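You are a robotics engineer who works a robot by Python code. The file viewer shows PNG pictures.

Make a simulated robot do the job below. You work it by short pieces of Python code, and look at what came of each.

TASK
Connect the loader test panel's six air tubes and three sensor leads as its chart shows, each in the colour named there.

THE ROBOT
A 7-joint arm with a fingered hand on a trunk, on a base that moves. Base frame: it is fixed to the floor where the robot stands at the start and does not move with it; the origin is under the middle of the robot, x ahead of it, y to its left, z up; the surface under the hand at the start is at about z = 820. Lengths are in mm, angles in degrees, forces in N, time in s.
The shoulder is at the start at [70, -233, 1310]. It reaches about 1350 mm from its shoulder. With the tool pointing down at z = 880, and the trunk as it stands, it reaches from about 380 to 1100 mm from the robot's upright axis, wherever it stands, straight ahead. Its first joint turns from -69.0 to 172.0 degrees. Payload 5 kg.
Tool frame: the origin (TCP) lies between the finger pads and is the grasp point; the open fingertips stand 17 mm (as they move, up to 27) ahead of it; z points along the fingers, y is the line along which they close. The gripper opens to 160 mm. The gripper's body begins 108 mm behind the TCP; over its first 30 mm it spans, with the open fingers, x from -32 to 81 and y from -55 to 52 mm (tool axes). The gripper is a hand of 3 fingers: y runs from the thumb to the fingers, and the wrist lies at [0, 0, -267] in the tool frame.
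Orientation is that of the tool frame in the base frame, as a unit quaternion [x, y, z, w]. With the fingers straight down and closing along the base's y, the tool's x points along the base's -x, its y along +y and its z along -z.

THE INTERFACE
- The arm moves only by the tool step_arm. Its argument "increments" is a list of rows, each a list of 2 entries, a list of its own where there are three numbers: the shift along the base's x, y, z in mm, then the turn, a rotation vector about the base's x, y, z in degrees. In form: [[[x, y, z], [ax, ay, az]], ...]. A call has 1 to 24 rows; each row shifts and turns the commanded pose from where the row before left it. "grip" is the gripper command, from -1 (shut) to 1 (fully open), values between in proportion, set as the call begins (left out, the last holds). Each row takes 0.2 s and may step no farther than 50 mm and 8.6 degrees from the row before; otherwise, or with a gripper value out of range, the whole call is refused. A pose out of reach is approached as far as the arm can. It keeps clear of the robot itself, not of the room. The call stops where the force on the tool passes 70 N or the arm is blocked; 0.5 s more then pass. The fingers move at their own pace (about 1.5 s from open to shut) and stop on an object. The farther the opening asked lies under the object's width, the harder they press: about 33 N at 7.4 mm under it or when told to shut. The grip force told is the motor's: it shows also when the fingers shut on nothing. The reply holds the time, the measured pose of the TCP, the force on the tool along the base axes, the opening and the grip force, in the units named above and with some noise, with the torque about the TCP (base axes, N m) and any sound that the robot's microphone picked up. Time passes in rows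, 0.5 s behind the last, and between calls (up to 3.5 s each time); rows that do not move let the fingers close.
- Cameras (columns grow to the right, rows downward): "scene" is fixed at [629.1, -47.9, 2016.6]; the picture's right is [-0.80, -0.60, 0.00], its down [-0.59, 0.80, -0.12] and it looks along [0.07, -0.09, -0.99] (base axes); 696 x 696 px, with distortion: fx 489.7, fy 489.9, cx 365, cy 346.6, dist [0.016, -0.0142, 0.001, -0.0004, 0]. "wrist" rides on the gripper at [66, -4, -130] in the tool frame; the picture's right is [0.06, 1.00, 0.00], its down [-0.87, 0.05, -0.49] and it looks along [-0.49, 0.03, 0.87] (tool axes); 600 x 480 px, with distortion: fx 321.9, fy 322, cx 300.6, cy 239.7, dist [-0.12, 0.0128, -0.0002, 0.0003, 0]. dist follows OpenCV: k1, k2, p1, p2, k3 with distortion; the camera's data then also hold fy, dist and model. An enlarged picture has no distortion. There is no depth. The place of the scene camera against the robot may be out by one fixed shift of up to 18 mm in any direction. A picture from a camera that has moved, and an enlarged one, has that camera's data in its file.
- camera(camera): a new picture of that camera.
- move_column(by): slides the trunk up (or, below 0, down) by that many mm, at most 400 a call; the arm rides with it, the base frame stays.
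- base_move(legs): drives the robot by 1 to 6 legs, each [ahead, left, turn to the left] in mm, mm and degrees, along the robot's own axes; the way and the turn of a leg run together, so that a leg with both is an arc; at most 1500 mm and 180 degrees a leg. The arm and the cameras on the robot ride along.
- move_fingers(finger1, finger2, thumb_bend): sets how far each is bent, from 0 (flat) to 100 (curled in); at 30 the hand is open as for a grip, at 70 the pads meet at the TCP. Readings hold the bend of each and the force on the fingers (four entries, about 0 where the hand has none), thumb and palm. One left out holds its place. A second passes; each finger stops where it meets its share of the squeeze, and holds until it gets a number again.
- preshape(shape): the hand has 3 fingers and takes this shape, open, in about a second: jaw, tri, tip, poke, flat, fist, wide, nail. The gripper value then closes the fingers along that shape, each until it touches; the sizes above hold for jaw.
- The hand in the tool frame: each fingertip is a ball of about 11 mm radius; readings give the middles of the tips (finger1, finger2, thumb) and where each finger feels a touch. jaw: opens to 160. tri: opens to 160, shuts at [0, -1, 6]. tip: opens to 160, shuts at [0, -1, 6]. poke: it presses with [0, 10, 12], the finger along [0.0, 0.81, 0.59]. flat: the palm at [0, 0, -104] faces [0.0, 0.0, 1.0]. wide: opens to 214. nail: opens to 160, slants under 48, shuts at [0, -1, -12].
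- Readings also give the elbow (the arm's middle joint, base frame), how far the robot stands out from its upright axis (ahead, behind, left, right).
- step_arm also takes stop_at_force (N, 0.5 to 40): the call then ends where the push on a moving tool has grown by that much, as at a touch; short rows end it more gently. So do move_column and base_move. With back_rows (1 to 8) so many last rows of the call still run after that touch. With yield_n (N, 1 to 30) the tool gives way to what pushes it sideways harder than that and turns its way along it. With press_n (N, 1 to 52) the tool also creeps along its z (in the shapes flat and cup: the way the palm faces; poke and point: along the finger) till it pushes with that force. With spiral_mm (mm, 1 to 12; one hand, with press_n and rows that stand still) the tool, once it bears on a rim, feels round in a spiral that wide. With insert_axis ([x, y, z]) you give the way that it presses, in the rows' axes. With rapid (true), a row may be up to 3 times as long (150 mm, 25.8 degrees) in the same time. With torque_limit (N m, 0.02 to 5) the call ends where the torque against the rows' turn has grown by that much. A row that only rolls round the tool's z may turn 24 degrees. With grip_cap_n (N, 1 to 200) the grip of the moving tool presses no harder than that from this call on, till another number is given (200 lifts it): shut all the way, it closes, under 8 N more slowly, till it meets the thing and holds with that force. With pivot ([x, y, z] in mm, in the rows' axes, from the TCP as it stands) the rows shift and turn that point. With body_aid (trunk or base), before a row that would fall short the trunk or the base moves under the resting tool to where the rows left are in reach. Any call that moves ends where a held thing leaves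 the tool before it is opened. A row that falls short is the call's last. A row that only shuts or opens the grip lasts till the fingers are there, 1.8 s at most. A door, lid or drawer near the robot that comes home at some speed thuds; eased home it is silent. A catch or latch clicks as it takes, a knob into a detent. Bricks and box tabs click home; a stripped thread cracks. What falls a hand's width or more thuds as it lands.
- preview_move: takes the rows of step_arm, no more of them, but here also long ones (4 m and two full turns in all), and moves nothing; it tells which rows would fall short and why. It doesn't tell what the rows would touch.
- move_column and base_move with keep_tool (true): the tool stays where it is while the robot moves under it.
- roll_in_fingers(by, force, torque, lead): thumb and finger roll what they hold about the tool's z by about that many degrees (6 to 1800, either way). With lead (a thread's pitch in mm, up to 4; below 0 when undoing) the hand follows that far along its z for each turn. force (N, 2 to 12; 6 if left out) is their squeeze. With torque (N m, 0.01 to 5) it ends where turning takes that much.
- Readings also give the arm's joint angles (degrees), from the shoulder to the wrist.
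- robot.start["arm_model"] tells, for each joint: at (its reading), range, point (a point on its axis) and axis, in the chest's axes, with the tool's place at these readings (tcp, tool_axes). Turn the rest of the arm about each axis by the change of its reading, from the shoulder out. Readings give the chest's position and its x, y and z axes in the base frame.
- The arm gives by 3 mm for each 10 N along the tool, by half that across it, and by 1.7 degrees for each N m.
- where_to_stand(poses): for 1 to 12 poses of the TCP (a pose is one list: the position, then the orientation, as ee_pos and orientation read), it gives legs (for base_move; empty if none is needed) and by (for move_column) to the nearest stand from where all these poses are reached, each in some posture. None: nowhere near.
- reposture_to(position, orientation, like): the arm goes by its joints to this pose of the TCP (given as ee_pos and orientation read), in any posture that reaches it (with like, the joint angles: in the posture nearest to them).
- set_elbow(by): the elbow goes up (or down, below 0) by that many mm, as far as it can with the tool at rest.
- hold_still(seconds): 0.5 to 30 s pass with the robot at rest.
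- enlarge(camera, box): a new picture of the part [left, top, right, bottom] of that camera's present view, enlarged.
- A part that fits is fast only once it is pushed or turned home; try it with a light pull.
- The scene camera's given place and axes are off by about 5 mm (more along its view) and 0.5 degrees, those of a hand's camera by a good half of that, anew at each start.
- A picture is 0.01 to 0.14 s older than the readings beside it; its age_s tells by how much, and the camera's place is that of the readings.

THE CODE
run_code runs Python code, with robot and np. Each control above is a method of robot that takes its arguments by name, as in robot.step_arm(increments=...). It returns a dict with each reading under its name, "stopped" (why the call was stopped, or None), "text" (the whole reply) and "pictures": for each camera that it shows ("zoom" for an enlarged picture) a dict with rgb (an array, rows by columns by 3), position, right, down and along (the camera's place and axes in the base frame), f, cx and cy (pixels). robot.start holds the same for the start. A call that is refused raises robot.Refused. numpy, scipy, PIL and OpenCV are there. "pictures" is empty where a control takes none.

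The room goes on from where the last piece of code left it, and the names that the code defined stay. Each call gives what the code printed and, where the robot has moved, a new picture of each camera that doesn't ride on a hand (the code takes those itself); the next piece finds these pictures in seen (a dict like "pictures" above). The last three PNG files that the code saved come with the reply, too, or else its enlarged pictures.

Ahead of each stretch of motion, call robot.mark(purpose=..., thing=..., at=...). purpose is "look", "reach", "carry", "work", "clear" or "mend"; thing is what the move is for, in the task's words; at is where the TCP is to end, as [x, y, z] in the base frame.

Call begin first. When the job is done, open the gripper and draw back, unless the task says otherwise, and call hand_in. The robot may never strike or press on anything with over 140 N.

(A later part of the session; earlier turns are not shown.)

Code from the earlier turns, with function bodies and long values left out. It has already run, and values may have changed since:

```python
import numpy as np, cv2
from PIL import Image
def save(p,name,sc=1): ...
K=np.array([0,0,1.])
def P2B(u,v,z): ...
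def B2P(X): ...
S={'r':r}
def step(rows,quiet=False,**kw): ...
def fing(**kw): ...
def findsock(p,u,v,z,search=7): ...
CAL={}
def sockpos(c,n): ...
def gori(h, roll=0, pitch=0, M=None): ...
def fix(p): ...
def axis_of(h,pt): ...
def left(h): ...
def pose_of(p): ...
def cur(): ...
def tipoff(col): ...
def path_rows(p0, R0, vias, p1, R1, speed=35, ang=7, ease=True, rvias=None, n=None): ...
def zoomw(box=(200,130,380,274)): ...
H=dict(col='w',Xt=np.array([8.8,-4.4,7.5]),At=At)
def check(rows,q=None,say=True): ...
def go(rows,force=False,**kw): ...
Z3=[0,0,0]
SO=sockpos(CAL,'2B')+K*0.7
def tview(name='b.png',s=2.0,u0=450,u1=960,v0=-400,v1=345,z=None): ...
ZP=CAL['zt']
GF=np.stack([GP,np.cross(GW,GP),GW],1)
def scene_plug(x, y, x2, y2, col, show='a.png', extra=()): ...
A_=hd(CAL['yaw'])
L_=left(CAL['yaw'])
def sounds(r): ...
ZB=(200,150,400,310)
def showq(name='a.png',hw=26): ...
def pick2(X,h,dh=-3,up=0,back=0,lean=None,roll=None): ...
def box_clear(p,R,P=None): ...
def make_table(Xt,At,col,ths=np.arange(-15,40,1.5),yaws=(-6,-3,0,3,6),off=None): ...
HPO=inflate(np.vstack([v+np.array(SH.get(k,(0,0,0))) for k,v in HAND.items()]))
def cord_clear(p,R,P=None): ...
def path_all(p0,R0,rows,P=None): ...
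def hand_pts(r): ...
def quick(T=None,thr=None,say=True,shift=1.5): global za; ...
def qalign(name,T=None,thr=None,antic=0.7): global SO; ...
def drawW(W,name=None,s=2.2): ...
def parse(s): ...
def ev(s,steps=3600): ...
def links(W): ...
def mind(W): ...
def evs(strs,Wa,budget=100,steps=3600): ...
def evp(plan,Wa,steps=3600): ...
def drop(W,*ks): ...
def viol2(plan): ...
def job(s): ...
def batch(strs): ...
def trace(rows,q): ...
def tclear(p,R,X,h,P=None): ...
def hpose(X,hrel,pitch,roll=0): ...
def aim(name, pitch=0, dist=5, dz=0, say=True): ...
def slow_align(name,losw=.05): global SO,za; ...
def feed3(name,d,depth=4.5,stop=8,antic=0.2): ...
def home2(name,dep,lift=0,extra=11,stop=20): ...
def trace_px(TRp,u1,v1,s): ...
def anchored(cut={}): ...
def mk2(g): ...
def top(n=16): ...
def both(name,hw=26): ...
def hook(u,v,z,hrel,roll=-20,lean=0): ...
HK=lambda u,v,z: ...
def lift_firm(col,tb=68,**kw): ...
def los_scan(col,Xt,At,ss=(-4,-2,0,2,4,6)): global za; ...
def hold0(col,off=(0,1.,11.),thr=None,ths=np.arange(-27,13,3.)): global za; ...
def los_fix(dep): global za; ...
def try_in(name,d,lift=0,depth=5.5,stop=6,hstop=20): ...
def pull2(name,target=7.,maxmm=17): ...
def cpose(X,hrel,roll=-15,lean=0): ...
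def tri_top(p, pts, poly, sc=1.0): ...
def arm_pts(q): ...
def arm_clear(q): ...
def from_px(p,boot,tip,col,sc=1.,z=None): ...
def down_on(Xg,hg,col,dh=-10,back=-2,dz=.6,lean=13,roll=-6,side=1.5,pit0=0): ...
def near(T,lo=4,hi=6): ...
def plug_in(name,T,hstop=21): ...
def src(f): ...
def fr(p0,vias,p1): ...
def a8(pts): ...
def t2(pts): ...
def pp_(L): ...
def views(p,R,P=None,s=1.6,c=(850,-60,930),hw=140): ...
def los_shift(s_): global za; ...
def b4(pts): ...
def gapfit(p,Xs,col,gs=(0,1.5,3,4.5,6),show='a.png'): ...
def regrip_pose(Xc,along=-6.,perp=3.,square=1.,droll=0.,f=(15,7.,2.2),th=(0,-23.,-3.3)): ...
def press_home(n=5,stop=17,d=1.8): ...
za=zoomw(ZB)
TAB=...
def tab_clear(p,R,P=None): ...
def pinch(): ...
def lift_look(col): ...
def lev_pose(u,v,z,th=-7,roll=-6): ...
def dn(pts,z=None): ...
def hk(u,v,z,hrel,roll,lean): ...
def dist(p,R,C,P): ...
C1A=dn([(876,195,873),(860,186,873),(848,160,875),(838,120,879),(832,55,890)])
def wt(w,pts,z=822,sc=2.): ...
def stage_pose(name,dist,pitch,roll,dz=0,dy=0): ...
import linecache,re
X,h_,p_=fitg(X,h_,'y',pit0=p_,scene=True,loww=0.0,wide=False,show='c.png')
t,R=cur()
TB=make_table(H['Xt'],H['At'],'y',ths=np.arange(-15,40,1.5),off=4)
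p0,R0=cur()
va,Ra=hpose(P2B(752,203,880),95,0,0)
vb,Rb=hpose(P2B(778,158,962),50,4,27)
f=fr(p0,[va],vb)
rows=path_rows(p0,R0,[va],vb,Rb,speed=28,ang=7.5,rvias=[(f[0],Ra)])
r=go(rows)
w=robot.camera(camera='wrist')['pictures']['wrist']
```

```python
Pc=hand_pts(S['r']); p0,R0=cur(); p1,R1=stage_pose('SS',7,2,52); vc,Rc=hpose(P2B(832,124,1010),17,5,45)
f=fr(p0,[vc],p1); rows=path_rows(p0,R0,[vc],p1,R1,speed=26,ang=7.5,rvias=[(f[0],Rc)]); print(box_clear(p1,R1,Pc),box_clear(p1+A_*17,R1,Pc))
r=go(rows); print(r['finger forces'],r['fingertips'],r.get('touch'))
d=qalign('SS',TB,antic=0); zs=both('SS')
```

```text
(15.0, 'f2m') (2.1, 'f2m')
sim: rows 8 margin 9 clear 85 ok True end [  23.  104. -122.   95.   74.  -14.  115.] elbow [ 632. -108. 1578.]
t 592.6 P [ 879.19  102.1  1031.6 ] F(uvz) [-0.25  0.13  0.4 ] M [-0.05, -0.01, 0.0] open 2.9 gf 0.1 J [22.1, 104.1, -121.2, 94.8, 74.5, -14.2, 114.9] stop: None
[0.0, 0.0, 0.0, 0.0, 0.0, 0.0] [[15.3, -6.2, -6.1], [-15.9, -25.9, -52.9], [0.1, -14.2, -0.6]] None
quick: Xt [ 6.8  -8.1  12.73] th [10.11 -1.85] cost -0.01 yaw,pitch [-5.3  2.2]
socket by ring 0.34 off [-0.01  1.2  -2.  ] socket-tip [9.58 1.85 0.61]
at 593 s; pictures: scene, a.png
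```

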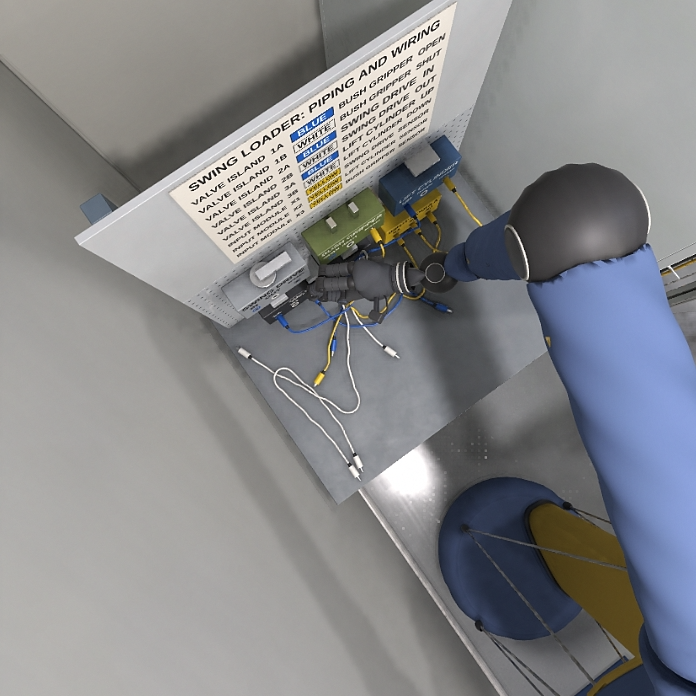

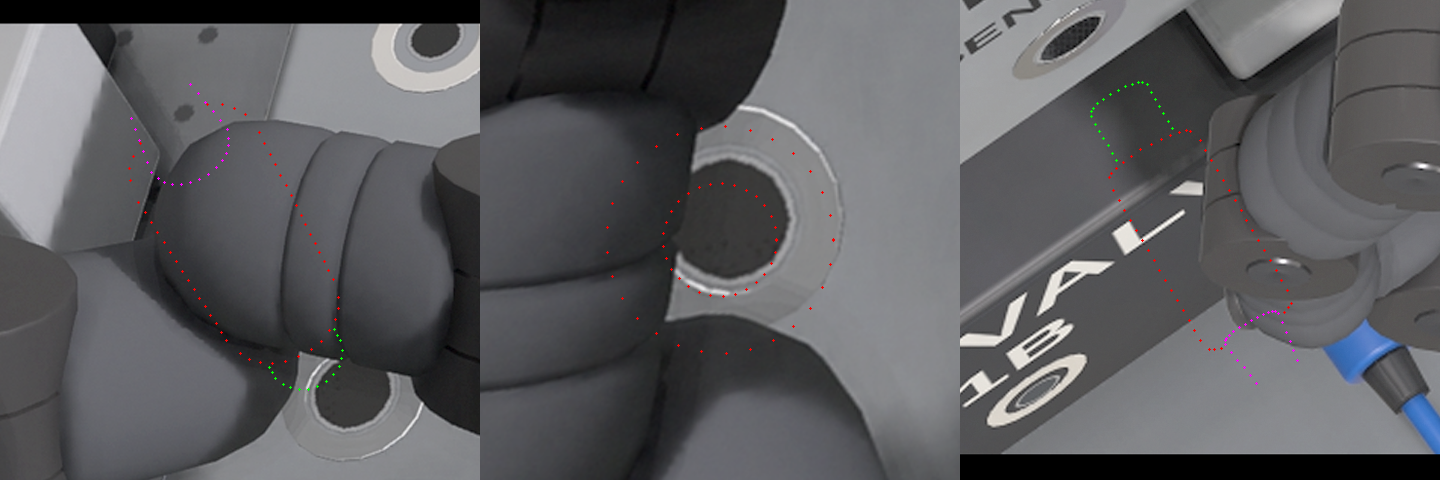

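```python
ks=sorted([k for k in linecache.cache if re.fullmatch(r'code\d+',k)],key=lambda s:int(s[4:]))
for k in ks[30:362]:
    s=''.join(linecache.cache[k][2]); out=[]
    s2=re.sub(r'def \w+\(.*?\n(?=\S)','',s,flags=re.S)
    for m in re.finditer(r"fing\([^)]*\)|lift_firm\([^)]*\)|grip_lift\([^)]*\)|pinch\(\)|lift_look\([^)]*\)|descend3\([^\n]*?\)(?=[;\n])|down_on\([^)]*\)|purpose='(carry|work|mend|clear)',thing='[^']*'|DONE\.append\([^)]*\)|DONE\+=[^\n;]*",s2): out.append(m.group(0).replace("purpose=","").replace(",thing=",":")[:95])
    if out: print(k[4:],' | '.join(out))
```

```text
30 fing(finger1=74) | 'carry':'white air tube plug'
34 'carry':'white air tube to valve island 2B'
44 'mend':'elbow clear of the partition'
51 'carry':'white air tube to valve island 2B'
53 'work':'white air tube into valve island 2B'
57 fing(finger1=78,thumb_bend=66)
63 'clear':'white air tube in 2B' | fing(finger1=66,thumb_bend=62)
68 'carry':'blue air tube to valve island 3A' | grip_lift('b')
71 'work':'blue air tube into valve island 3A'
73 'clear':'blue air tube in 3A'
77 'carry':'yellow sensor lead to input module X3' | grip_lift('y')
80 'work':'yellow sensor lead into input module X3'
83 'mend':'yellow sensor lead in input module X3' | fing(finger1=66,thumb_bend=60)
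88 'mend':'yellow sensor lead plug in X3'
90 fing(finger1=77,thumb_bend=68) | 'work':'yellow sensor lead plug into X3'
94 'clear':'yellow sensor lead plug in X3' | fing(finger1=67,thumb_bend=61) | DONE.append('X3')
101 fing(finger1=77) | 'carry':'yellow lead to GRIPPER SENSOR'
102 fing(thumb_bend=66)
106 'work':'yellow plug into GRIPPER SENSOR'
111 'mend':'yellow plug, levelled under the gripper box'
112 'work':'yellow plug into GRIPPER SENSOR'
116 'mend':'yellow lead whose plug fell between the boxes' | fing(finger1=66,thumb_bend=62)
117 fing(finger1=78,thumb_bend=64)
118 fing(finger1=80,thumb_bend=68)
119 fing(finger1=84,thumb_bend=71)
120 'mend':'yellow lead, drawn out of the gap'
121 fing(finger1=65,thumb_bend=61)
123 'mend':'yellow plug, picked up again'
124 'mend':'yellow plug, picked up again'
126 descend3(Xg,h,dh=5,back=2,fw=-2) | fing(finger1=77) | 'carry':'yellow lead to GRIPPER SENSOR' | fing(thumb_bend=66)
131 fing(thumb_bend=66)
133 'mend':'yellow plug half in GRIPPER SENSOR, gripped anew' | fing(finger1=65,thumb_bend=61)
134 fing(finger1=77,thumb_bend=66) | 'work':'yellow plug into GRIPPER SENSOR'
135 'clear':'yellow plug in GRIPPER SENSOR' | fing(finger1=65,thumb_bend=61)
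138 'mend':'blue tube from 3A, its plug pushed under the X3 cord'
140 'mend':'cord of the blue tube from 3A' | fing(finger1=78,thumb_bend=66)
143 'mend':'blue tube from 3A, drawn out to a free spot'
144 fing(finger1=65,thumb_bend=61)
147 fing(finger1=77) | 'carry':'blue tube to LIFT CYLINDER UP' | fing(thumb_bend=66)
149 'work':'blue plug into LIFT CYLINDER UP'
156 'clear':'blue plug in LIFT CYLINDER UP' | fing(finger1=65,thumb_bend=61)
181 'clear':'blue tube at LIFT CYLINDER UP'
182 descend3(Xg,h,dh=-6,back=0,dz=1,lean=14,roll=-6)
184 descend3(Xg,h,dh=-12,back=0,dz=.5,lean=12,roll=-12)
185 fing(finger1=77) | fing(thumb_bend=66)
186 'mend':'yellow sensor lead, plug for X2' | fing(finger1=65,thumb_bend=61)
187 'mend':'yellow sensor lead, plug for X2'
188 fing(finger1=77) | fing(thumb_bend=66)
189 'carry':'yellow sensor lead, plug for X2' | fing(thumb_bend=66)
191 'work':'yellow sensor lead: draw it out from under the other cords'
193 'work':'yellow sensor lead: draw it out from under the other cords'
195 'carry':'yellow sensor lead to X2'
196 'work':'yellow sensor lead into X2'
203 'clear':'yellow sensor lead at X2' | fing(finger1=65,thumb_bend=61)
209 fing(finger1=77) | lift_firm('y')
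211 'carry':'yellow sensor lead to LIFT CYLINDER SENSOR'
214 'mend':'yellow sensor lead: draw the fallen plug out by its cord' | fing(finger1=65,thumb_bend=61)
215 'mend':'yellow sensor lead: draw the fallen plug out by its cord'
219 'mend':'yellow sensor lead, plug for LIFT CYLINDER SENSOR' | fing(finger1=65,thumb_bend=61)
220 'mend':'yellow sensor lead, plug for LIFT CYLINDER SENSOR'
223 fing(finger1=78) | lift_firm('y',off=(1,1,7)
225 'carry':'yellow sensor lead to LIFT CYLINDER SENSOR'
226 'work':'yellow sensor lead into LIFT CYLINDER SENSOR'
229 'clear':'yellow sensor lead at LIFT CYLINDER SENSOR' | fing(finger1=65,thumb_bend=61)
231 'mend':'yellow sensor lead: draw its free plug out by the cord'
233 'mend':'yellow sensor lead: draw its free plug out by the cord' | fing(finger1=78,thumb_bend=66)
234 'mend':'yellow sensor lead: lay its free plug where it can be gripped'
236 fing(finger1=65,thumb_bend=61)
238 'mend':'yellow sensor lead, plug for X2'
240 'mend':'yellow sensor lead, plug for X2' | down_on(Xg,hq,'y')
241 fing(finger1=78) | lift_firm('y',off=(0,1,10.5)
242 lift_firm('y',off=(0,1,10.5)
244 'carry':'yellow sensor lead to X2'
245 'work':'yellow sensor lead into X2'
247 'clear':'yellow sensor lead at X2' | fing(finger1=65,thumb_bend=61)
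258 down_on(Xg,hg,'b',dh=-10,back=-2,dz=.6,lean=13,roll=-6,side=1.0)
259 fing(finger1=78) | lift_firm('b',tb=68,off=(0,1,10.5)
261 'mend':'blue tube plug for 2A' | fing(finger1=65,thumb_bend=61)
263 'mend':'white loop beside the blue plug'
265 fing(finger1=78)
266 'carry':'blue tube plug for 2A'
268 'carry':'blue tube plug to 2A'
269 'work':'blue tube plug into 2A'
270 'clear':'blue tube plug in 2A' | fing(finger1=65,thumb_bend=61)
273 fing(finger1=67)
274 down_on(np.r_[Xg[:2],ZP],hg,'b',dh=-10,back=-1.5,dz=.6,lean=13,roll=-6,side=-.5)
275 fing(finger1=78)
276 'carry':'blue tube plug for 1A'
278 'carry':'blue tube plug to 1A'
280 'work':'blue tube plug into 1A'
284 'mend':'blue tube plug in 1A, not yet home' | fing(finger1=71,thumb_bend=56)
287 'work':'blue tube plug into 1A' | fing(finger1=78,thumb_bend=60)
288 fing(thumb_bend=67)
290 'clear':'blue tube plug in 1A' | fing(finger1=65,thumb_bend=58)
291 'clear':'blue tube plug in 1A' | fing(finger1=65,thumb_bend=59)
298 fing(thumb_bend=61)
299 down_on(np.r_[Xg[:2],ZP],hg,'w',dh=-7,back=-1.5,dz=-.3,lean=13,roll=-6,side=1.0)
300 fing(finger1=78) | 'carry':'white tube plug for 3B'
302 'carry':'white tube plug to 3B'
306 'work':'white tube plug into 3B'
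314 'mend':'white tube plug in 3B, pinch slid off' | fing(finger1=68,thumb_bend=58)
317 'work':'white tube plug in 3B' | fing(finger1=78,thumb_bend=66)
319 'clear':'white tube plug in 3B' | fing(finger1=66,thumb_bend=60)
326 fing(finger1=78) | 'carry':'yellow sensor lead plug for X1'
328 fing(thumb_bend=65)
330 'mend':'yellow sensor lead plug for X1' | fing(finger1=65,thumb_bend=61)
332 fing(finger1=78)
333 'carry':'yellow sensor lead plug for X1'
335 'carry':'yellow sensor lead plug to X1'
336 'work':'yellow sensor lead plug into X1'
339 'mend':'yellow sensor lead plug in X1, not yet home' | fing(finger1=73,thumb_bend=57)
341 'work':'yellow sensor lead plug into X1' | fing(finger1=81,thumb_bend=63)
342 'clear':'yellow sensor lead plug in X1' | fing(finger1=65,thumb_bend=61)
346 down_on(np.r_[Xg[:2],ZP],hg,'y',back=-1.5,dz=.4,side=1.5,**GP_)
347 pinch() | 'carry':'yellow sensor lead plug for SWING SENSOR' | lift_look(col)
349 'carry':'yellow sensor lead plug to SWING SENSOR'
352 'mend':'yellow sensor lead plug, tipped in the pinch'
at 593 s; pictures: none, as the robot has not moved
```

```python
robot.mark(purpose='mend',thing='yellow lead plug that fell again',at=cur()[0].round().tolist())
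r=fing(finger1=65,thumb_bend=61); print(ZB)
res={}
for i in range(3):
    z=zoomw((170,90,400,274)); f=fix(z); tiles=[]
    for n in ('SS','OUT'):
        s=B2P(sockpos(CAL,n)); Xs,q,im=findsock(f,*s,search=4); res.setdefault(n,[]).append(B2P(Xs)-s); tiles.append(im); print(n,(B2P(Xs)-s).round(2),round(q,1))
Image.fromarray(np.hstack(tiles)).save('a.png'); save(z,'c.png',1.3); tview('b.png')
```

```text
t 593.4 bend [65.0, 100.0, 62.0] tips [[15.6, 19.3, 6.3], [-15.9, -25.9, -52.9], [-0.8, -20.4, -1.9]] ff [0.0, 0.0, 0.0, 0.0, 0.0, 0.0] gf 0.0 F(uvz) [ 0.   0.  -0.1] stop None
(200, 150, 400, 310)
SS [ 0.    1.26 -0.03] 218.9
OUT [0.   1.38 0.11] 507.1
SS [-0.    1.25 -0.02] 202.3
OUT [0.   1.39 0.1 ] 468.3
SS [ 0.    1.25 -0.02] 211.8
OUT [0.   1.39 0.11] 490.2
at 593 s; pictures: scene, a.png, c.png, b.png
```

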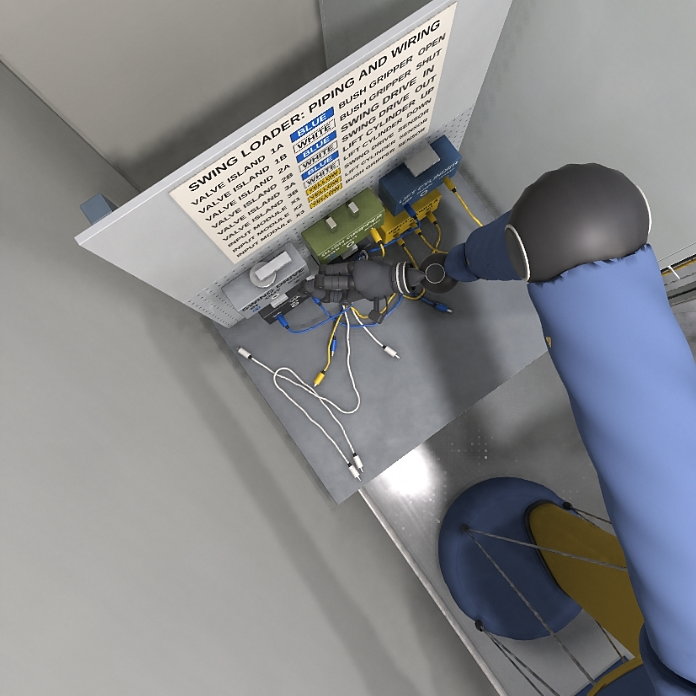

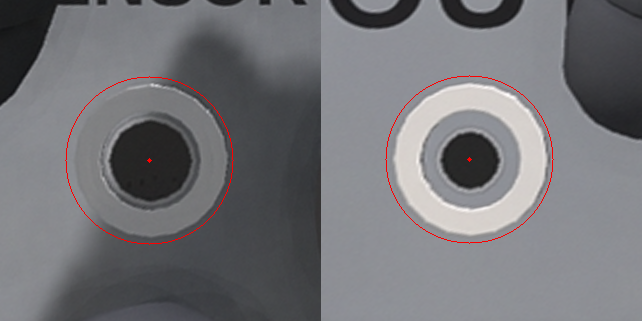

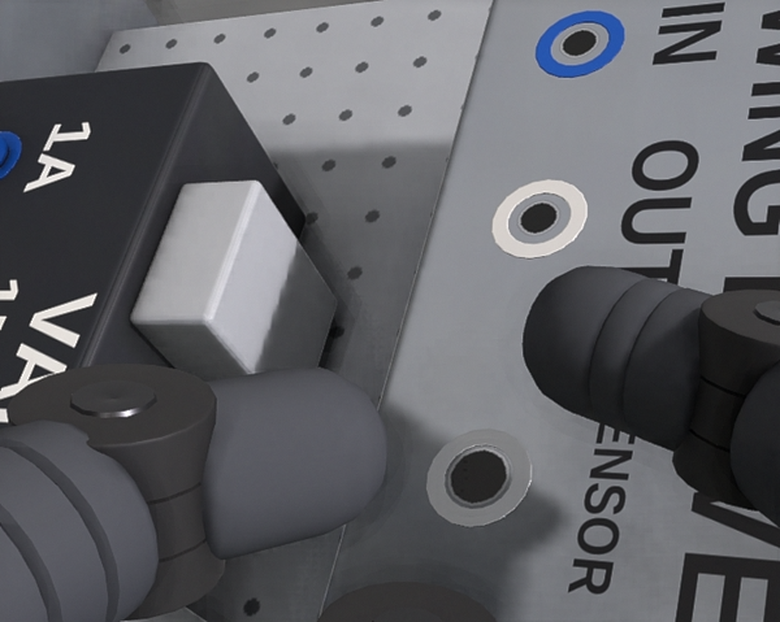

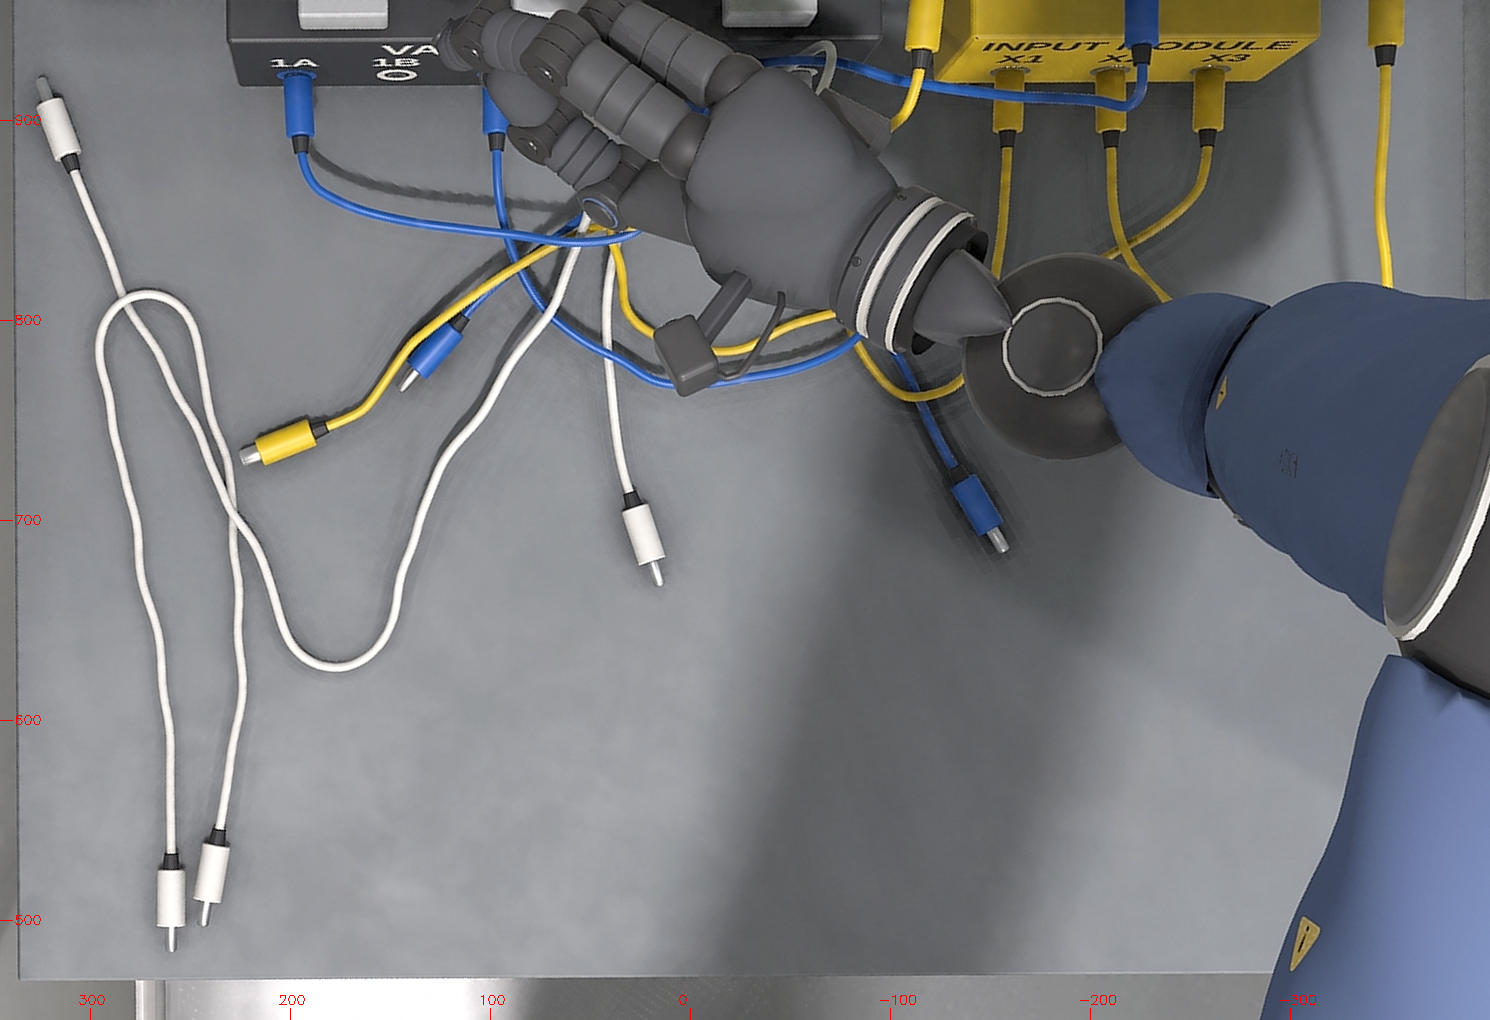

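```python
Xa,ha=scene_plug(327,428,240,460,'y',show='a.png'); print(B2P(Xa),ha+17.5)
TAB['W2']=dn([(700,226),(720,229),(740,233),(760,240),(790,246)],822); TAB['W1']=dn([(690,219),(705,229),(725,238),(760,256)],822)
CB1a=dn([(766,143,826),(800,114,826)])
p0,R0=cur()
for dh in (-9,-13,-17):
    p1,R1=pick2(Xa,ha,dh,26,0,8,-5); va=P2B(835,128,1010); vb=P2B(775,165,950)
    rows=path_rows(p0,R0,[va,vb],p1,R1,speed=35,ang=8); print(dh); check(rows+[[(-K*26).tolist(),Z3]]); p=p1-K*26
    print('   ',dist(p,R1,C1A,HPO),dist(p,R1,CB1a,HPO),tab_clear(p,R1),cord_clear(p,R1))
path_all(p0,R0,rows)
```

```text
plug [738.83 202.69 826.63] heading rel 112.1
[738.83 202.69 826.63] 112.14874241384985
-9
sim: rows 17 margin 3 clear 20 ok True end [ 14.  95. -95.  79.  32.  41.  15.] elbow [ 650.  -56. 1497.]
    (7.6, 'palm') (38.4, 'thd') {'W2': (np.float64(25.6), 'thtip', [747.0, 235.0]), 'W1': (np.float64(28.6), 'f1tip', [702.0, 227.0])} {'GS': (18, 'cam'), 'W3': (22, 'cam'), 'B2': (8, 'palm'), 'B1': (22, 'cam')}
-13
sim: rows 16 margin 4 clear 31 ok True end [ 13.  95. -95.  81.  34.  37.  19.] elbow [ 650.  -57. 1501.]
    (12.8, 'palm') (35.3, 'thd') {'W2': (np.float64(24.6), 'f1tip', [712.0, 228.0]), 'W1': (np.float64(27.3), 'f1tip', [702.0, 227.0])} {'GS': (25, 'cam'), 'B2': (13, 'palm'), 'B1': (21, 'palm')}
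-17
sim: rows 16 margin 5 clear 43 ok True end [ 13.  96. -96.  82.  36.  34.  21.] elbow [ 650.  -59. 1504.]
    (15.9, 'thp') (31.4, 'thm') {'W2': (np.float64(23.2), 'f1tip', [712.0, 228.0]), 'W1': (np.float64(26.2), 'f1tip', [702.0, 227.0])} {'B2': (16, 'thp'), 'B1': (21, 'palm')}
0 [ 869.  108. 1028.] box (24.3, 'f2m') wall 232 tab 157 {} {}
1 [ 855.  116. 1021.] box (37.6, 'f2m') wall 225 tab 152 {} {}
2 [ 841.  124. 1014.] box (51.4, 'f2m') wall 218 tab 145 {} {}
3 [ 828.  132. 1006.] box (64.0, 'f2d') wall 212 tab 137 {} {}
4 [815. 139. 996.] box (74.0, 'f2d') wall 207 tab 128 {} {}
5 [803. 146. 985.] box (79.9, 'lug') wall 201 tab 119 {} {}
6 [791. 153. 973.] box (83.5, 'lug') wall 196 tab 109 {} {}
7 [781. 160. 960.] box (81.2, 'palm') wall 191 tab 100 {} {}
8 [773. 167. 947.] box (75.3, 'palm') wall 186 tab 90 {} {}
9 [766. 174. 933.] box (70.0, 'palm') wall 180 tab 79 {} {}
10 [760. 180. 919.] box (66.2, 'palm') wall 175 tab 67 {} {}
11 [754. 187. 903.] box (64.4, 'palm') wall 170 tab 55 {} {'B2': (24, 'thm')}
12 [749. 193. 887.] box (63.7, 'palm') wall 163 tab 43 {} {'B2': (20, 'thm')}
13 [745. 200. 871.] box (65.0, 'palm') wall 155 tab 30 {} {'B2': (19, 'thm')}
14 [744. 202. 864.] box (66.0, 'palm') wall 152 tab 24 {} {'B2': (19, 'thm')}
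at 593 s; pictures: a.png
```

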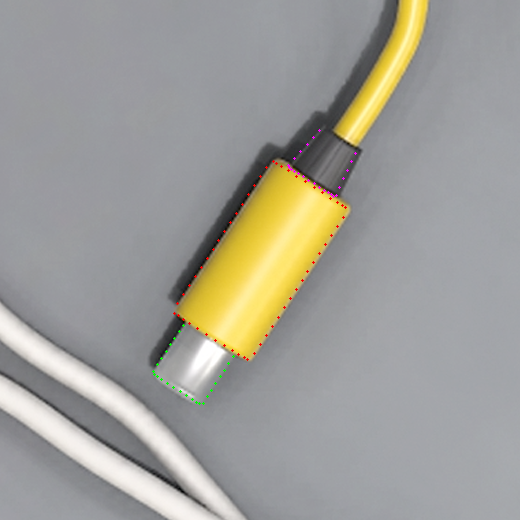

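```python
GP=dict(dh=-12,lean=7,roll=-4.5)
p1,R1=pick2(Xa,ha,-13,26,0,7,-4.5); va=P2B(835,128,1010); vb=P2B(775,165,950)
Ra=gori(15-17.5,36,7,GF); Rb=gori(58-17.5,10,7,GF); f=fr(p0,[va,vb],p1)
rows=path_rows(p0,R0,[va,vb],p1,R1,speed=35,ang=8.2,rvias=[(f[0],Ra),(f[1],Rb)])
robot.mark(purpose='reach',thing='yellow lead plug for SWING SENSOR',at=(p1-K*26).round().tolist())
r=go(rows)
Xg,hg,pg_=fitg(Xa,ha,'y',scene=False,loww=.02)
```

```text
sim: rows 15 margin 9 clear 30 ok True end [  6.  98. -88.  83.  33.  37.  19.] elbow [ 649.  -54. 1529.]
t 596.9 P [746.2  204.97 864.1 ] F(uvz) [-0.61 -0.72 -0.5 ] M [-0.02, 0.01, 0.0] open 29.7 gf 0.1 J [6.5, 97.9, -88.5, 83.2, 33.3, 37.0, 19.3] stop: None
plug [737.8 202.3 827.5] heading rel 110.8 pitch -3.5 cost -0.58
at 597 s; pictures: scene, a.png
```

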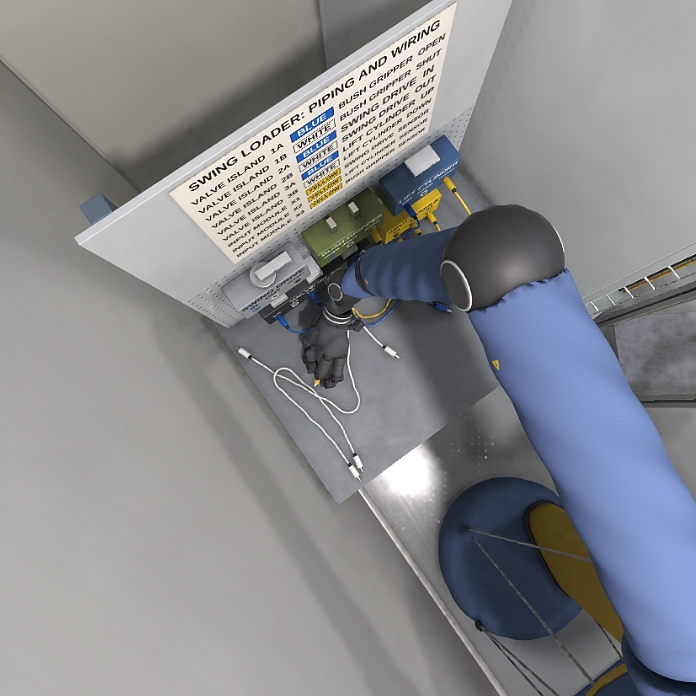

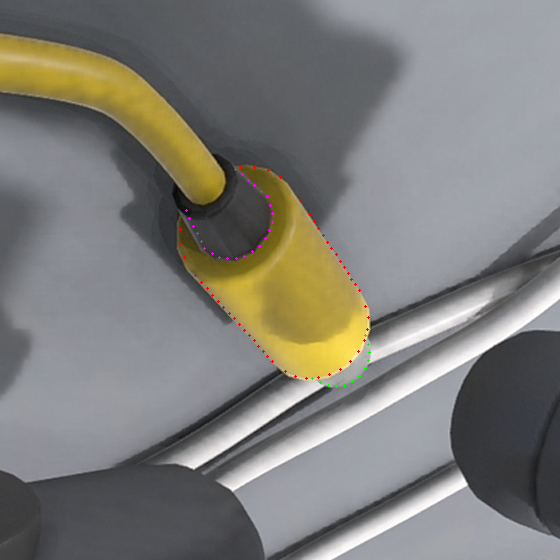

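```python
Xg[2]=ZP; hg=(hg+ha)/2
e=down_on(Xg,hg,'y',dh=-13,back=0.5,dz=.5,lean=7,roll=-5,side=2.5); print(S['r'].get('touch'))
```

```text
sim: rows 3 margin 50 clear 36 ok True end [  6.  96. -89.  82.  34.  35.  19.] elbow [ 651.  -52. 1507.]
t 597.9 P [740.09 200.74 839.6 ] F(uvz) [ 0.22 -0.04 -0.1 ] M [0.02, -0.02, 0.01] open 28.9 gf 0.3 J [6.1, 95.8, -89.1, 82.2, 34.0, 35.1, 18.5] stop: None
vs plan along,left,z [1.5 1.4 0.2] ff [0.1, 0.0, 0.1, 0.1, 0.4, 0.1] [None, None, array([781., 190., 819.])]
plug [736.9 201.6 827.2] heading rel 110.4 pitch -4.1 cost -0.6
plug in tool [ 6.91 -2.62  8.83] to go (fwd,left,up) [-1.8 -0.2 -0.1] Fz -0.1
[None, None, [7.0, -46.7, -6.3]]
at 598 s; pictures: scene, a.png
```

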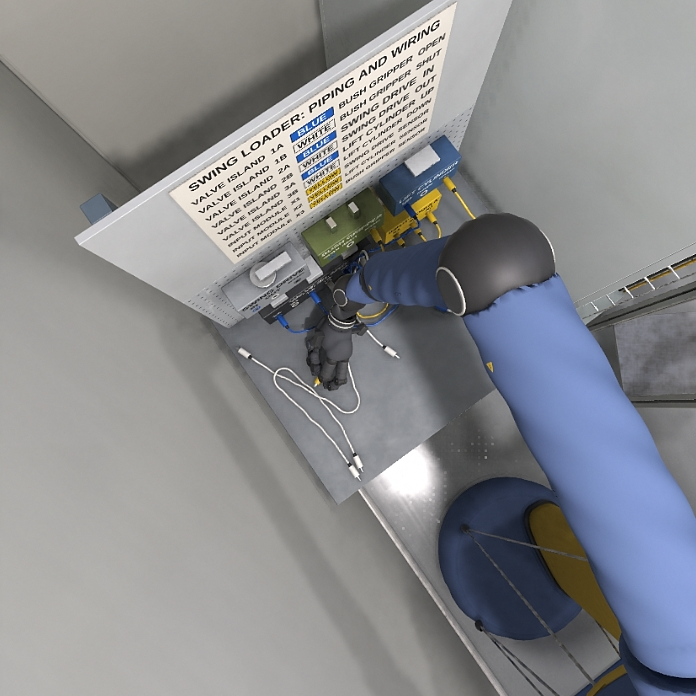

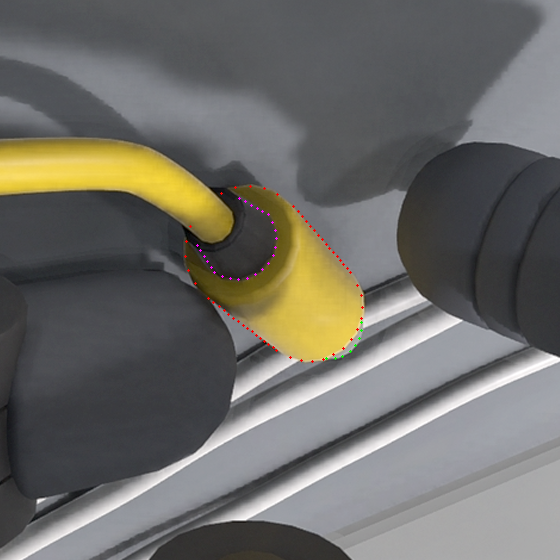

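```python
def gstate(r=None):
    r=r or S['r']; ft=np.array(r['fingertips']); tt=r.get('touch') or [None]*3; d=H['Xt']-(ft[0]+ft[2])/2; al=d@H['At']
    cd=np.linalg.norm(np.array(tt[0])-tt[2]).round(1) if tt[0] is not None and tt[2] is not None else None
    print('  N',r['finger forces'][0],r['finger forces'][4],'tips',ft[0],ft[2],'dist',np.linalg.norm(ft[0]-ft[2]).round(1),'touch',tt[0],tt[2],'apart',cd,'| ahead',round(al,1),'off',round(np.linalg.norm(d-al*H['At']),1))
def hold_fit(X0,h0,col,pit0=0,show='c.png',scene=True):
    X,h_,p_=fitg(X0,h0,col,pit0=pit0,scene=scene,loww=0.0,wide=False,show=show); t,R=cur(); ax=axis_of(h_,p_)
    H.update(col=col,Xt=R.inv().apply(X-t),At=R.inv().apply(ax),X=X,ax=ax); print('  hold',H['Xt'],H['At']); gstate(); return X,h_,p_
r=fing(finger1=75)
X,h_,p_=hold_fit(Xg-left(hg)*4,hg,'y',pit0=-3)
```

```text
t 599.8 bend [74.0, 100.0, 60.0] tips [[14.8, 2.4, 0.2], [-15.9, -25.9, -52.9], [-0.7, -21.0, -5.4]] ff [23.0, 0.0, 0.0, 0.0, 16.7, 0.1] gf 19.5 F(uvz) [ 2.08 -0.29  6.2 ] stop None
plug [743.8 201.  826.5] heading rel 109.9 pitch 1.3 cost -0.73
  hold [ 6.2  -8.19  8.23] [-0.65  0.37  0.66]
  N 23.0 16.7 tips [14.8  2.4  0.2] [ -0.7 -21.   -5.4] dist 28.6 touch [13.7, -3.1, 6.4] [7.2, -15.2, 6.3] apart 13.7 | ahead 8.1 off 7.3
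at 600 s; pictures: scene, c.png
```

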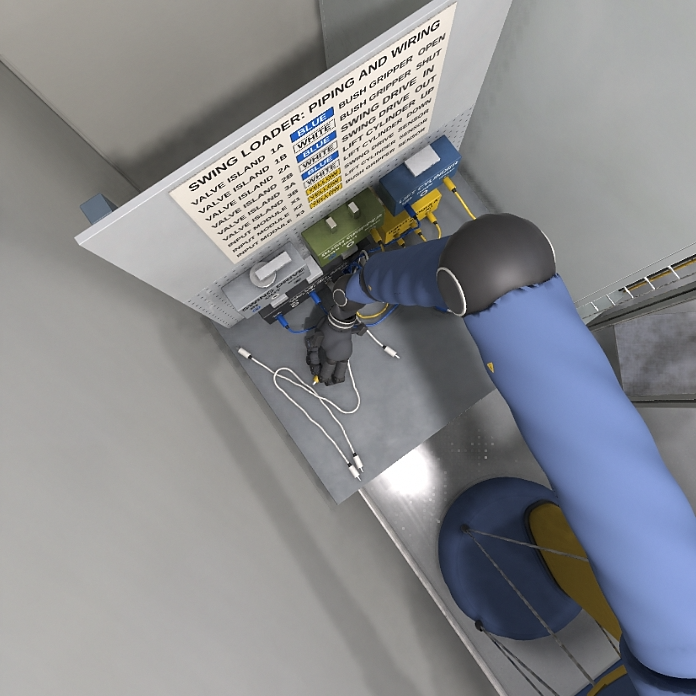

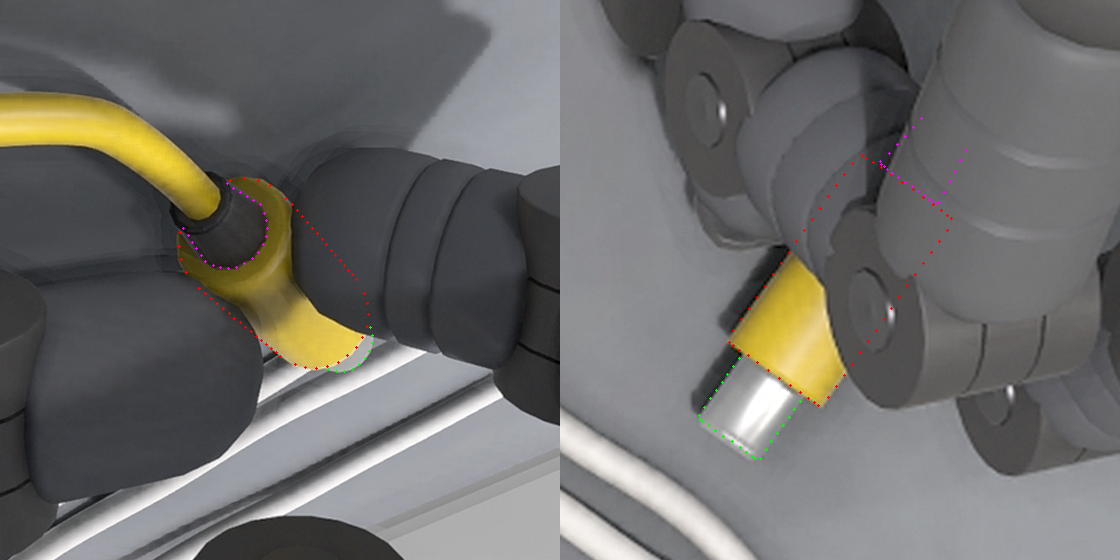

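```python
TB=make_table(H['Xt'],H['At'],'y',ths=np.arange(-15,40,1.5),off=4); quick(TB,(-6,6)); Pc=hand_pts(S['r'])
def carry_SS(p0,R0):
    p1,R1=stage_pose('SS',7,0,52,dy=4); va,Ra=hpose(P2B(748,190,880),96,0,0); vb,Rb=hpose(P2B(778,158,962),52,2,22); vc,Rc=hpose(P2B(832,124,1010),19,2,43)
    f=fr(p0,[va,vb,vc],p1); return path_rows(p0,R0,[va,vb,vc],p1,R1,speed=36,ang=8.3,rvias=[(f[0],Ra),(f[1],Rb),(f[2],Rc)]),p1,R1
p0,R0=cur(); rows,p1,R1=carry_SS(p0+K*9,R0); ok,_=check([[(K*9).tolist(),Z3]]+rows); print(len(rows),box_clear(p1,R1,Pc),box_clear(p1+A_*17,R1,Pc))
robot.mark(purpose='carry',thing='yellow lead plug to SWING SENSOR',at=p1.round().tolist())
r=step([[(K*9).tolist(),Z3]])
X,h_,p_=hold_fit(X+K*6,h_,'y',pit0=p_)
```

```text
quick: Xt [ 6.2  -8.17  8.23] th [ 0. -0.] cost -0.42 yaw,pitch [70.4  1.3]
sim: rows 17 margin 14 clear 40 ok True end [  26.  106. -121.   99.   70.  -20.  114.] elbow [ 625. -118. 1586.]
16 (20.0, 'f2m') (4.5, 'f2m')
t 600.5 P [740.16 199.51 848.2 ] F(uvz) [ 0.35 -0.1  -0.5 ] M [-0.01, -0.01, -0.02] open 13.0 gf 14.6 J [6.1, 96.8, -89.0, 83.2, 33.9, 35.0, 18.5] stop: None
plug [737.7 201.1 834.8] heading rel 108.9 pitch 3.2 cost -0.65
  hold [ 6.5  -2.74 10.01] [-0.68  0.37  0.63]
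  N 14.9 14.5 tips [15.2  5.3  0.7] [  0.  -16.8  -3. ] dist 27.1 touch [11.6, -0.4, 5.5] [7.4, -12.3, 6.9] apart 12.7 | ahead 8.9 off 7.4
at 601 s; pictures: scene, c.png
```

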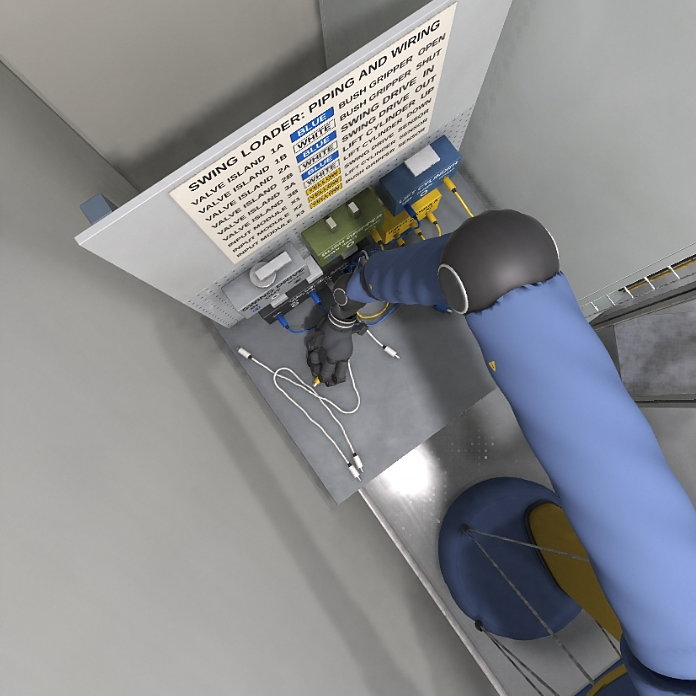

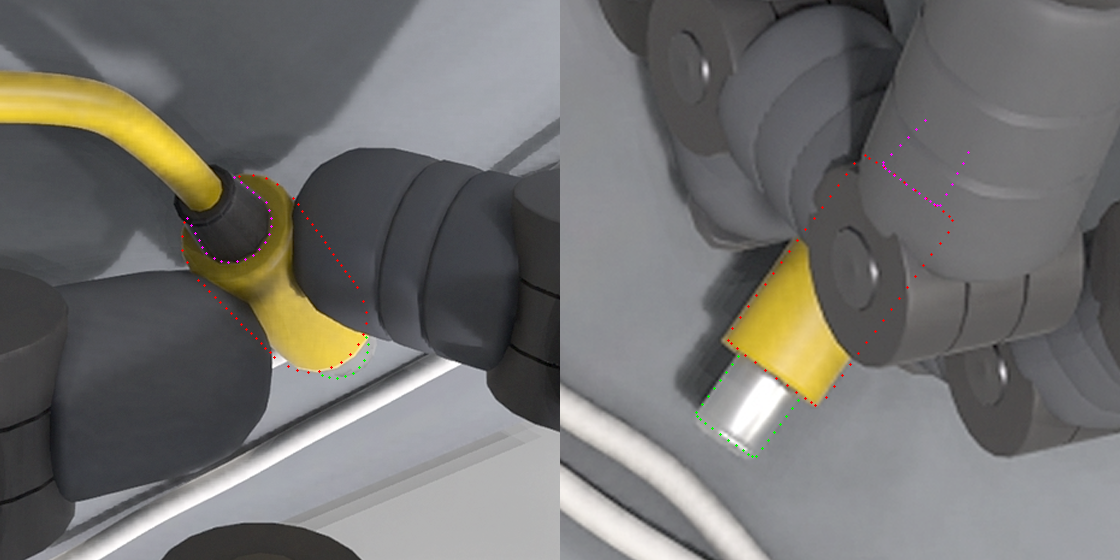

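```python
TB=make_table(H['Xt'],H['At'],'y',ths=np.arange(-15,40,1.5),off=4); quick(TB,(-6,6)); Pc=hand_pts(S['r'])
def sock_by(name,nb,box=(170,90,400,274)):
    z=zoomw(box); s=B2P(sockpos(CAL,nb)); Xs,q,im=findsock(fix(z),*s,search=4); S['nbim']=im
    print('  ring',nb,(B2P(Xs)-s).round(2),round(q)); return sockpos(CAL,name)+Xs-sockpos(CAL,nb)
def nalign(name,nb,T,thr=None,shift=2.5,corr=(0,0)):
    global SO
    SO=sock_by(name,nb)+L_*corr[0]+K*corr[1]; t,R,X,ax=quick(T,thr or near(T),shift=shift); d=SO-(X+ax*tipoff(H['col'])); gstate()
    print('  socket-tip',np.round([d@A_,d@L_,d[2]],2),'box',box_clear(t,R,hand_pts(S['r']))); S['al']=(za,X,ax,SO,name); return d
p0,R0=cur(); rows,p1,R1=carry_SS(p0,R0)
r=go(rows)
d=nalign('SS','OUT',TB,(-6,24),corr=(-.13,-.13)); zs=both('SS')
```

```text
quick: Xt [ 6.62 -3.63 10.06] th [0.03 3.  ] cost -0.35 yaw,pitch [68.1  3.8]
sim: rows 16 margin 17 clear 46 ok True end [  29.  107. -123.   99.   67.  -17.  116.] elbow [ 621. -128. 1593.]
t 604.3 P [ 878.15  102.4  1029.7 ] F(uvz) [-0.23 -0.6  -0.9 ] M [-0.03, -0.02, 0.02] open 12.4 gf 15.2 J [25.0, 105.2, -121.2, 97.7, 69.5, -17.4, 117.2] stop: None
  ring OUT [ 0.   -1.09  0.59] 469
quick: Xt [ 6.51 -3.97  9.79] th [4.56 6.  ] cost -0.42 yaw,pitch [1.3 4.4]
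  N 14.1 16.2 tips [14.6  4.5  0.6] [  0.  -16.8  -3. ] dist 26.1 touch [12.3, 0.1, 7.4] [6.9, -12.7, 6.2] apart 13.9 | ahead 7.7 off 8.1
  socket-tip [ 7.63 -0.97  0.67] box (18.2, 'f2m')
at 604 s; pictures: scene, a.png
```

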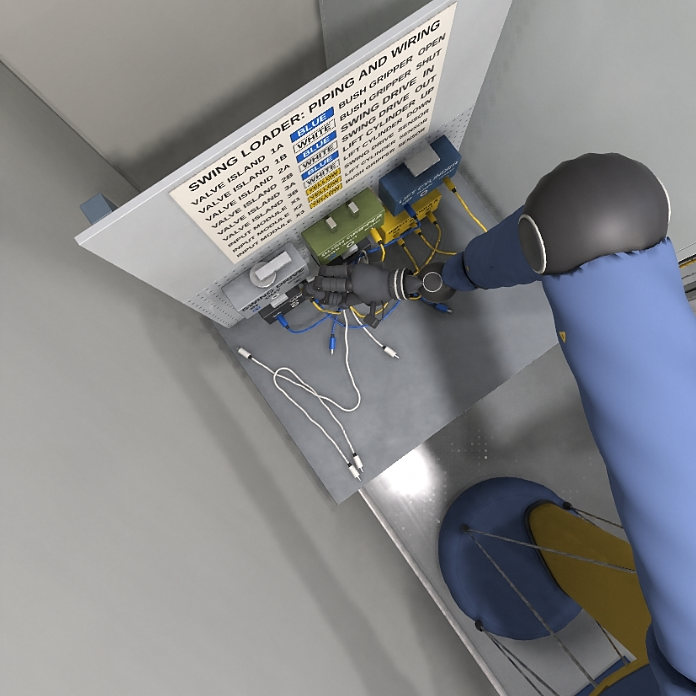

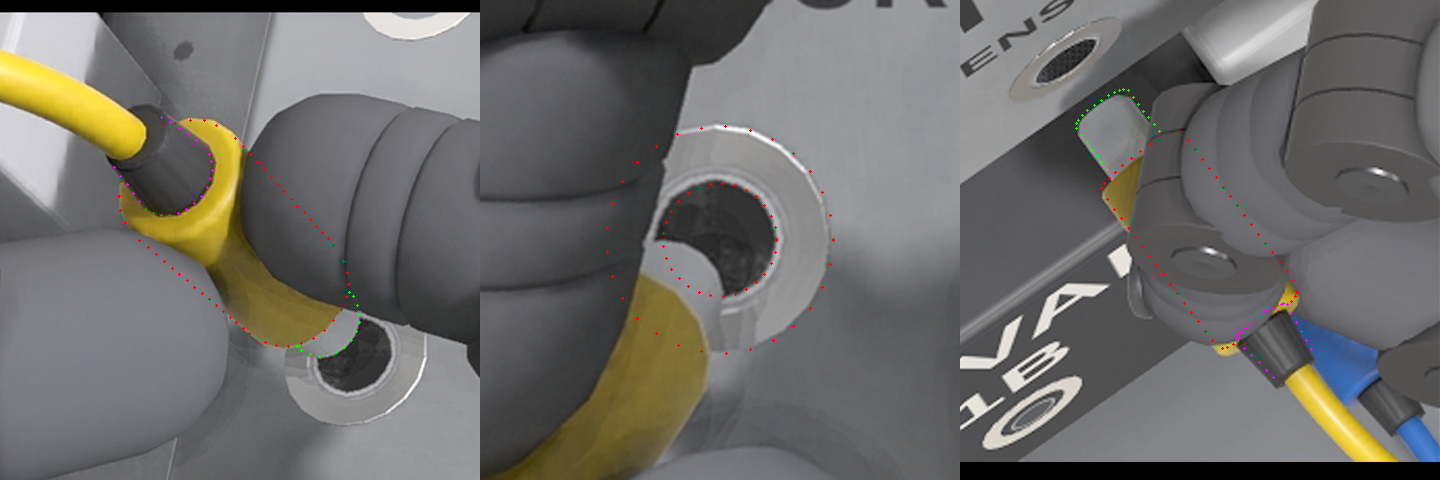

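```python
def feed4(d,dp=0,dy=0,depth=5,stop=7):
    t0,R0=pose_of(za); tip=H['X']+H['ax']*tipoff(H['col']); al=d@A_; lat=d-A_*al; first=max(al-2.2,0); rv=-L_*dp+K*dy
    rows=[[(lat*.7+A_*first*.6).tolist(),(rv*.6).tolist()],[(lat*.3+A_*first*.4).tolist(),(rv*.4).tolist()]]; rem=al-first+depth; n=int(np.ceil(rem/1.8)); rows+=[[(A_*rem/n).tolist(),Z3]]*n
    r=step(rows,stop_at_force=stop,pivot=(tip-t0).tolist()); t,R=cur(); mv=t+R.apply(R0.inv().apply(tip-t0))-tip; F=-np.array(r['contact_force'])@A_; dep=mv@A_-al
    print('   fed',np.round([mv@A_,mv@L_,mv[2]],1),'pin depth by hand',round(dep,1),'F',round(F,1),sounds(r)); return dep,F,r
robot.mark(purpose='work',thing='yellow lead plug into SWING SENSOR',at=(cur()[0]+A_*18).round().tolist())
dep,F,r=feed4(d+L_*.15+K*.1,dp=-2,dy=-2,depth=5,stop=7)
d=nalign('SS','OUT',TB,corr=(-.13,-.13)); zs=both('SS')
```

```text
t 605.9 P [ 890.81  102.83 1030.4 ] F(uvz) [-4.96  2.11  0.2 ] M [0.01, -0.05, 0.08] open 12.4 gf 16.7 J [25.1, 106.2, -119.5, 97.7, 65.9, -18.0, 120.9] stop: None
   fed [12.7  0.6  1.4] pin depth by hand 5.0 F 5.0 []
  ring OUT [ 0.   -0.71  1.43] 462
quick: Xt [ 6.54 -4.64  9.87] th [3.56 6.  ] cost -0.41 yaw,pitch [-0.2  1.7]
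  N 16.4 16.7 tips [14.6  4.5  0.6] [  0.  -17.9  -2.7] dist 26.9 touch [11.0, 0.0, 8.1] [6.4, -12.5, 5.8] apart 13.5 | ahead 7.8 off 8.0
  socket-tip [-4.76 -1.53  0.9 ] box (6.3, 'f2m')
at 606 s; pictures: scene, a.png
```

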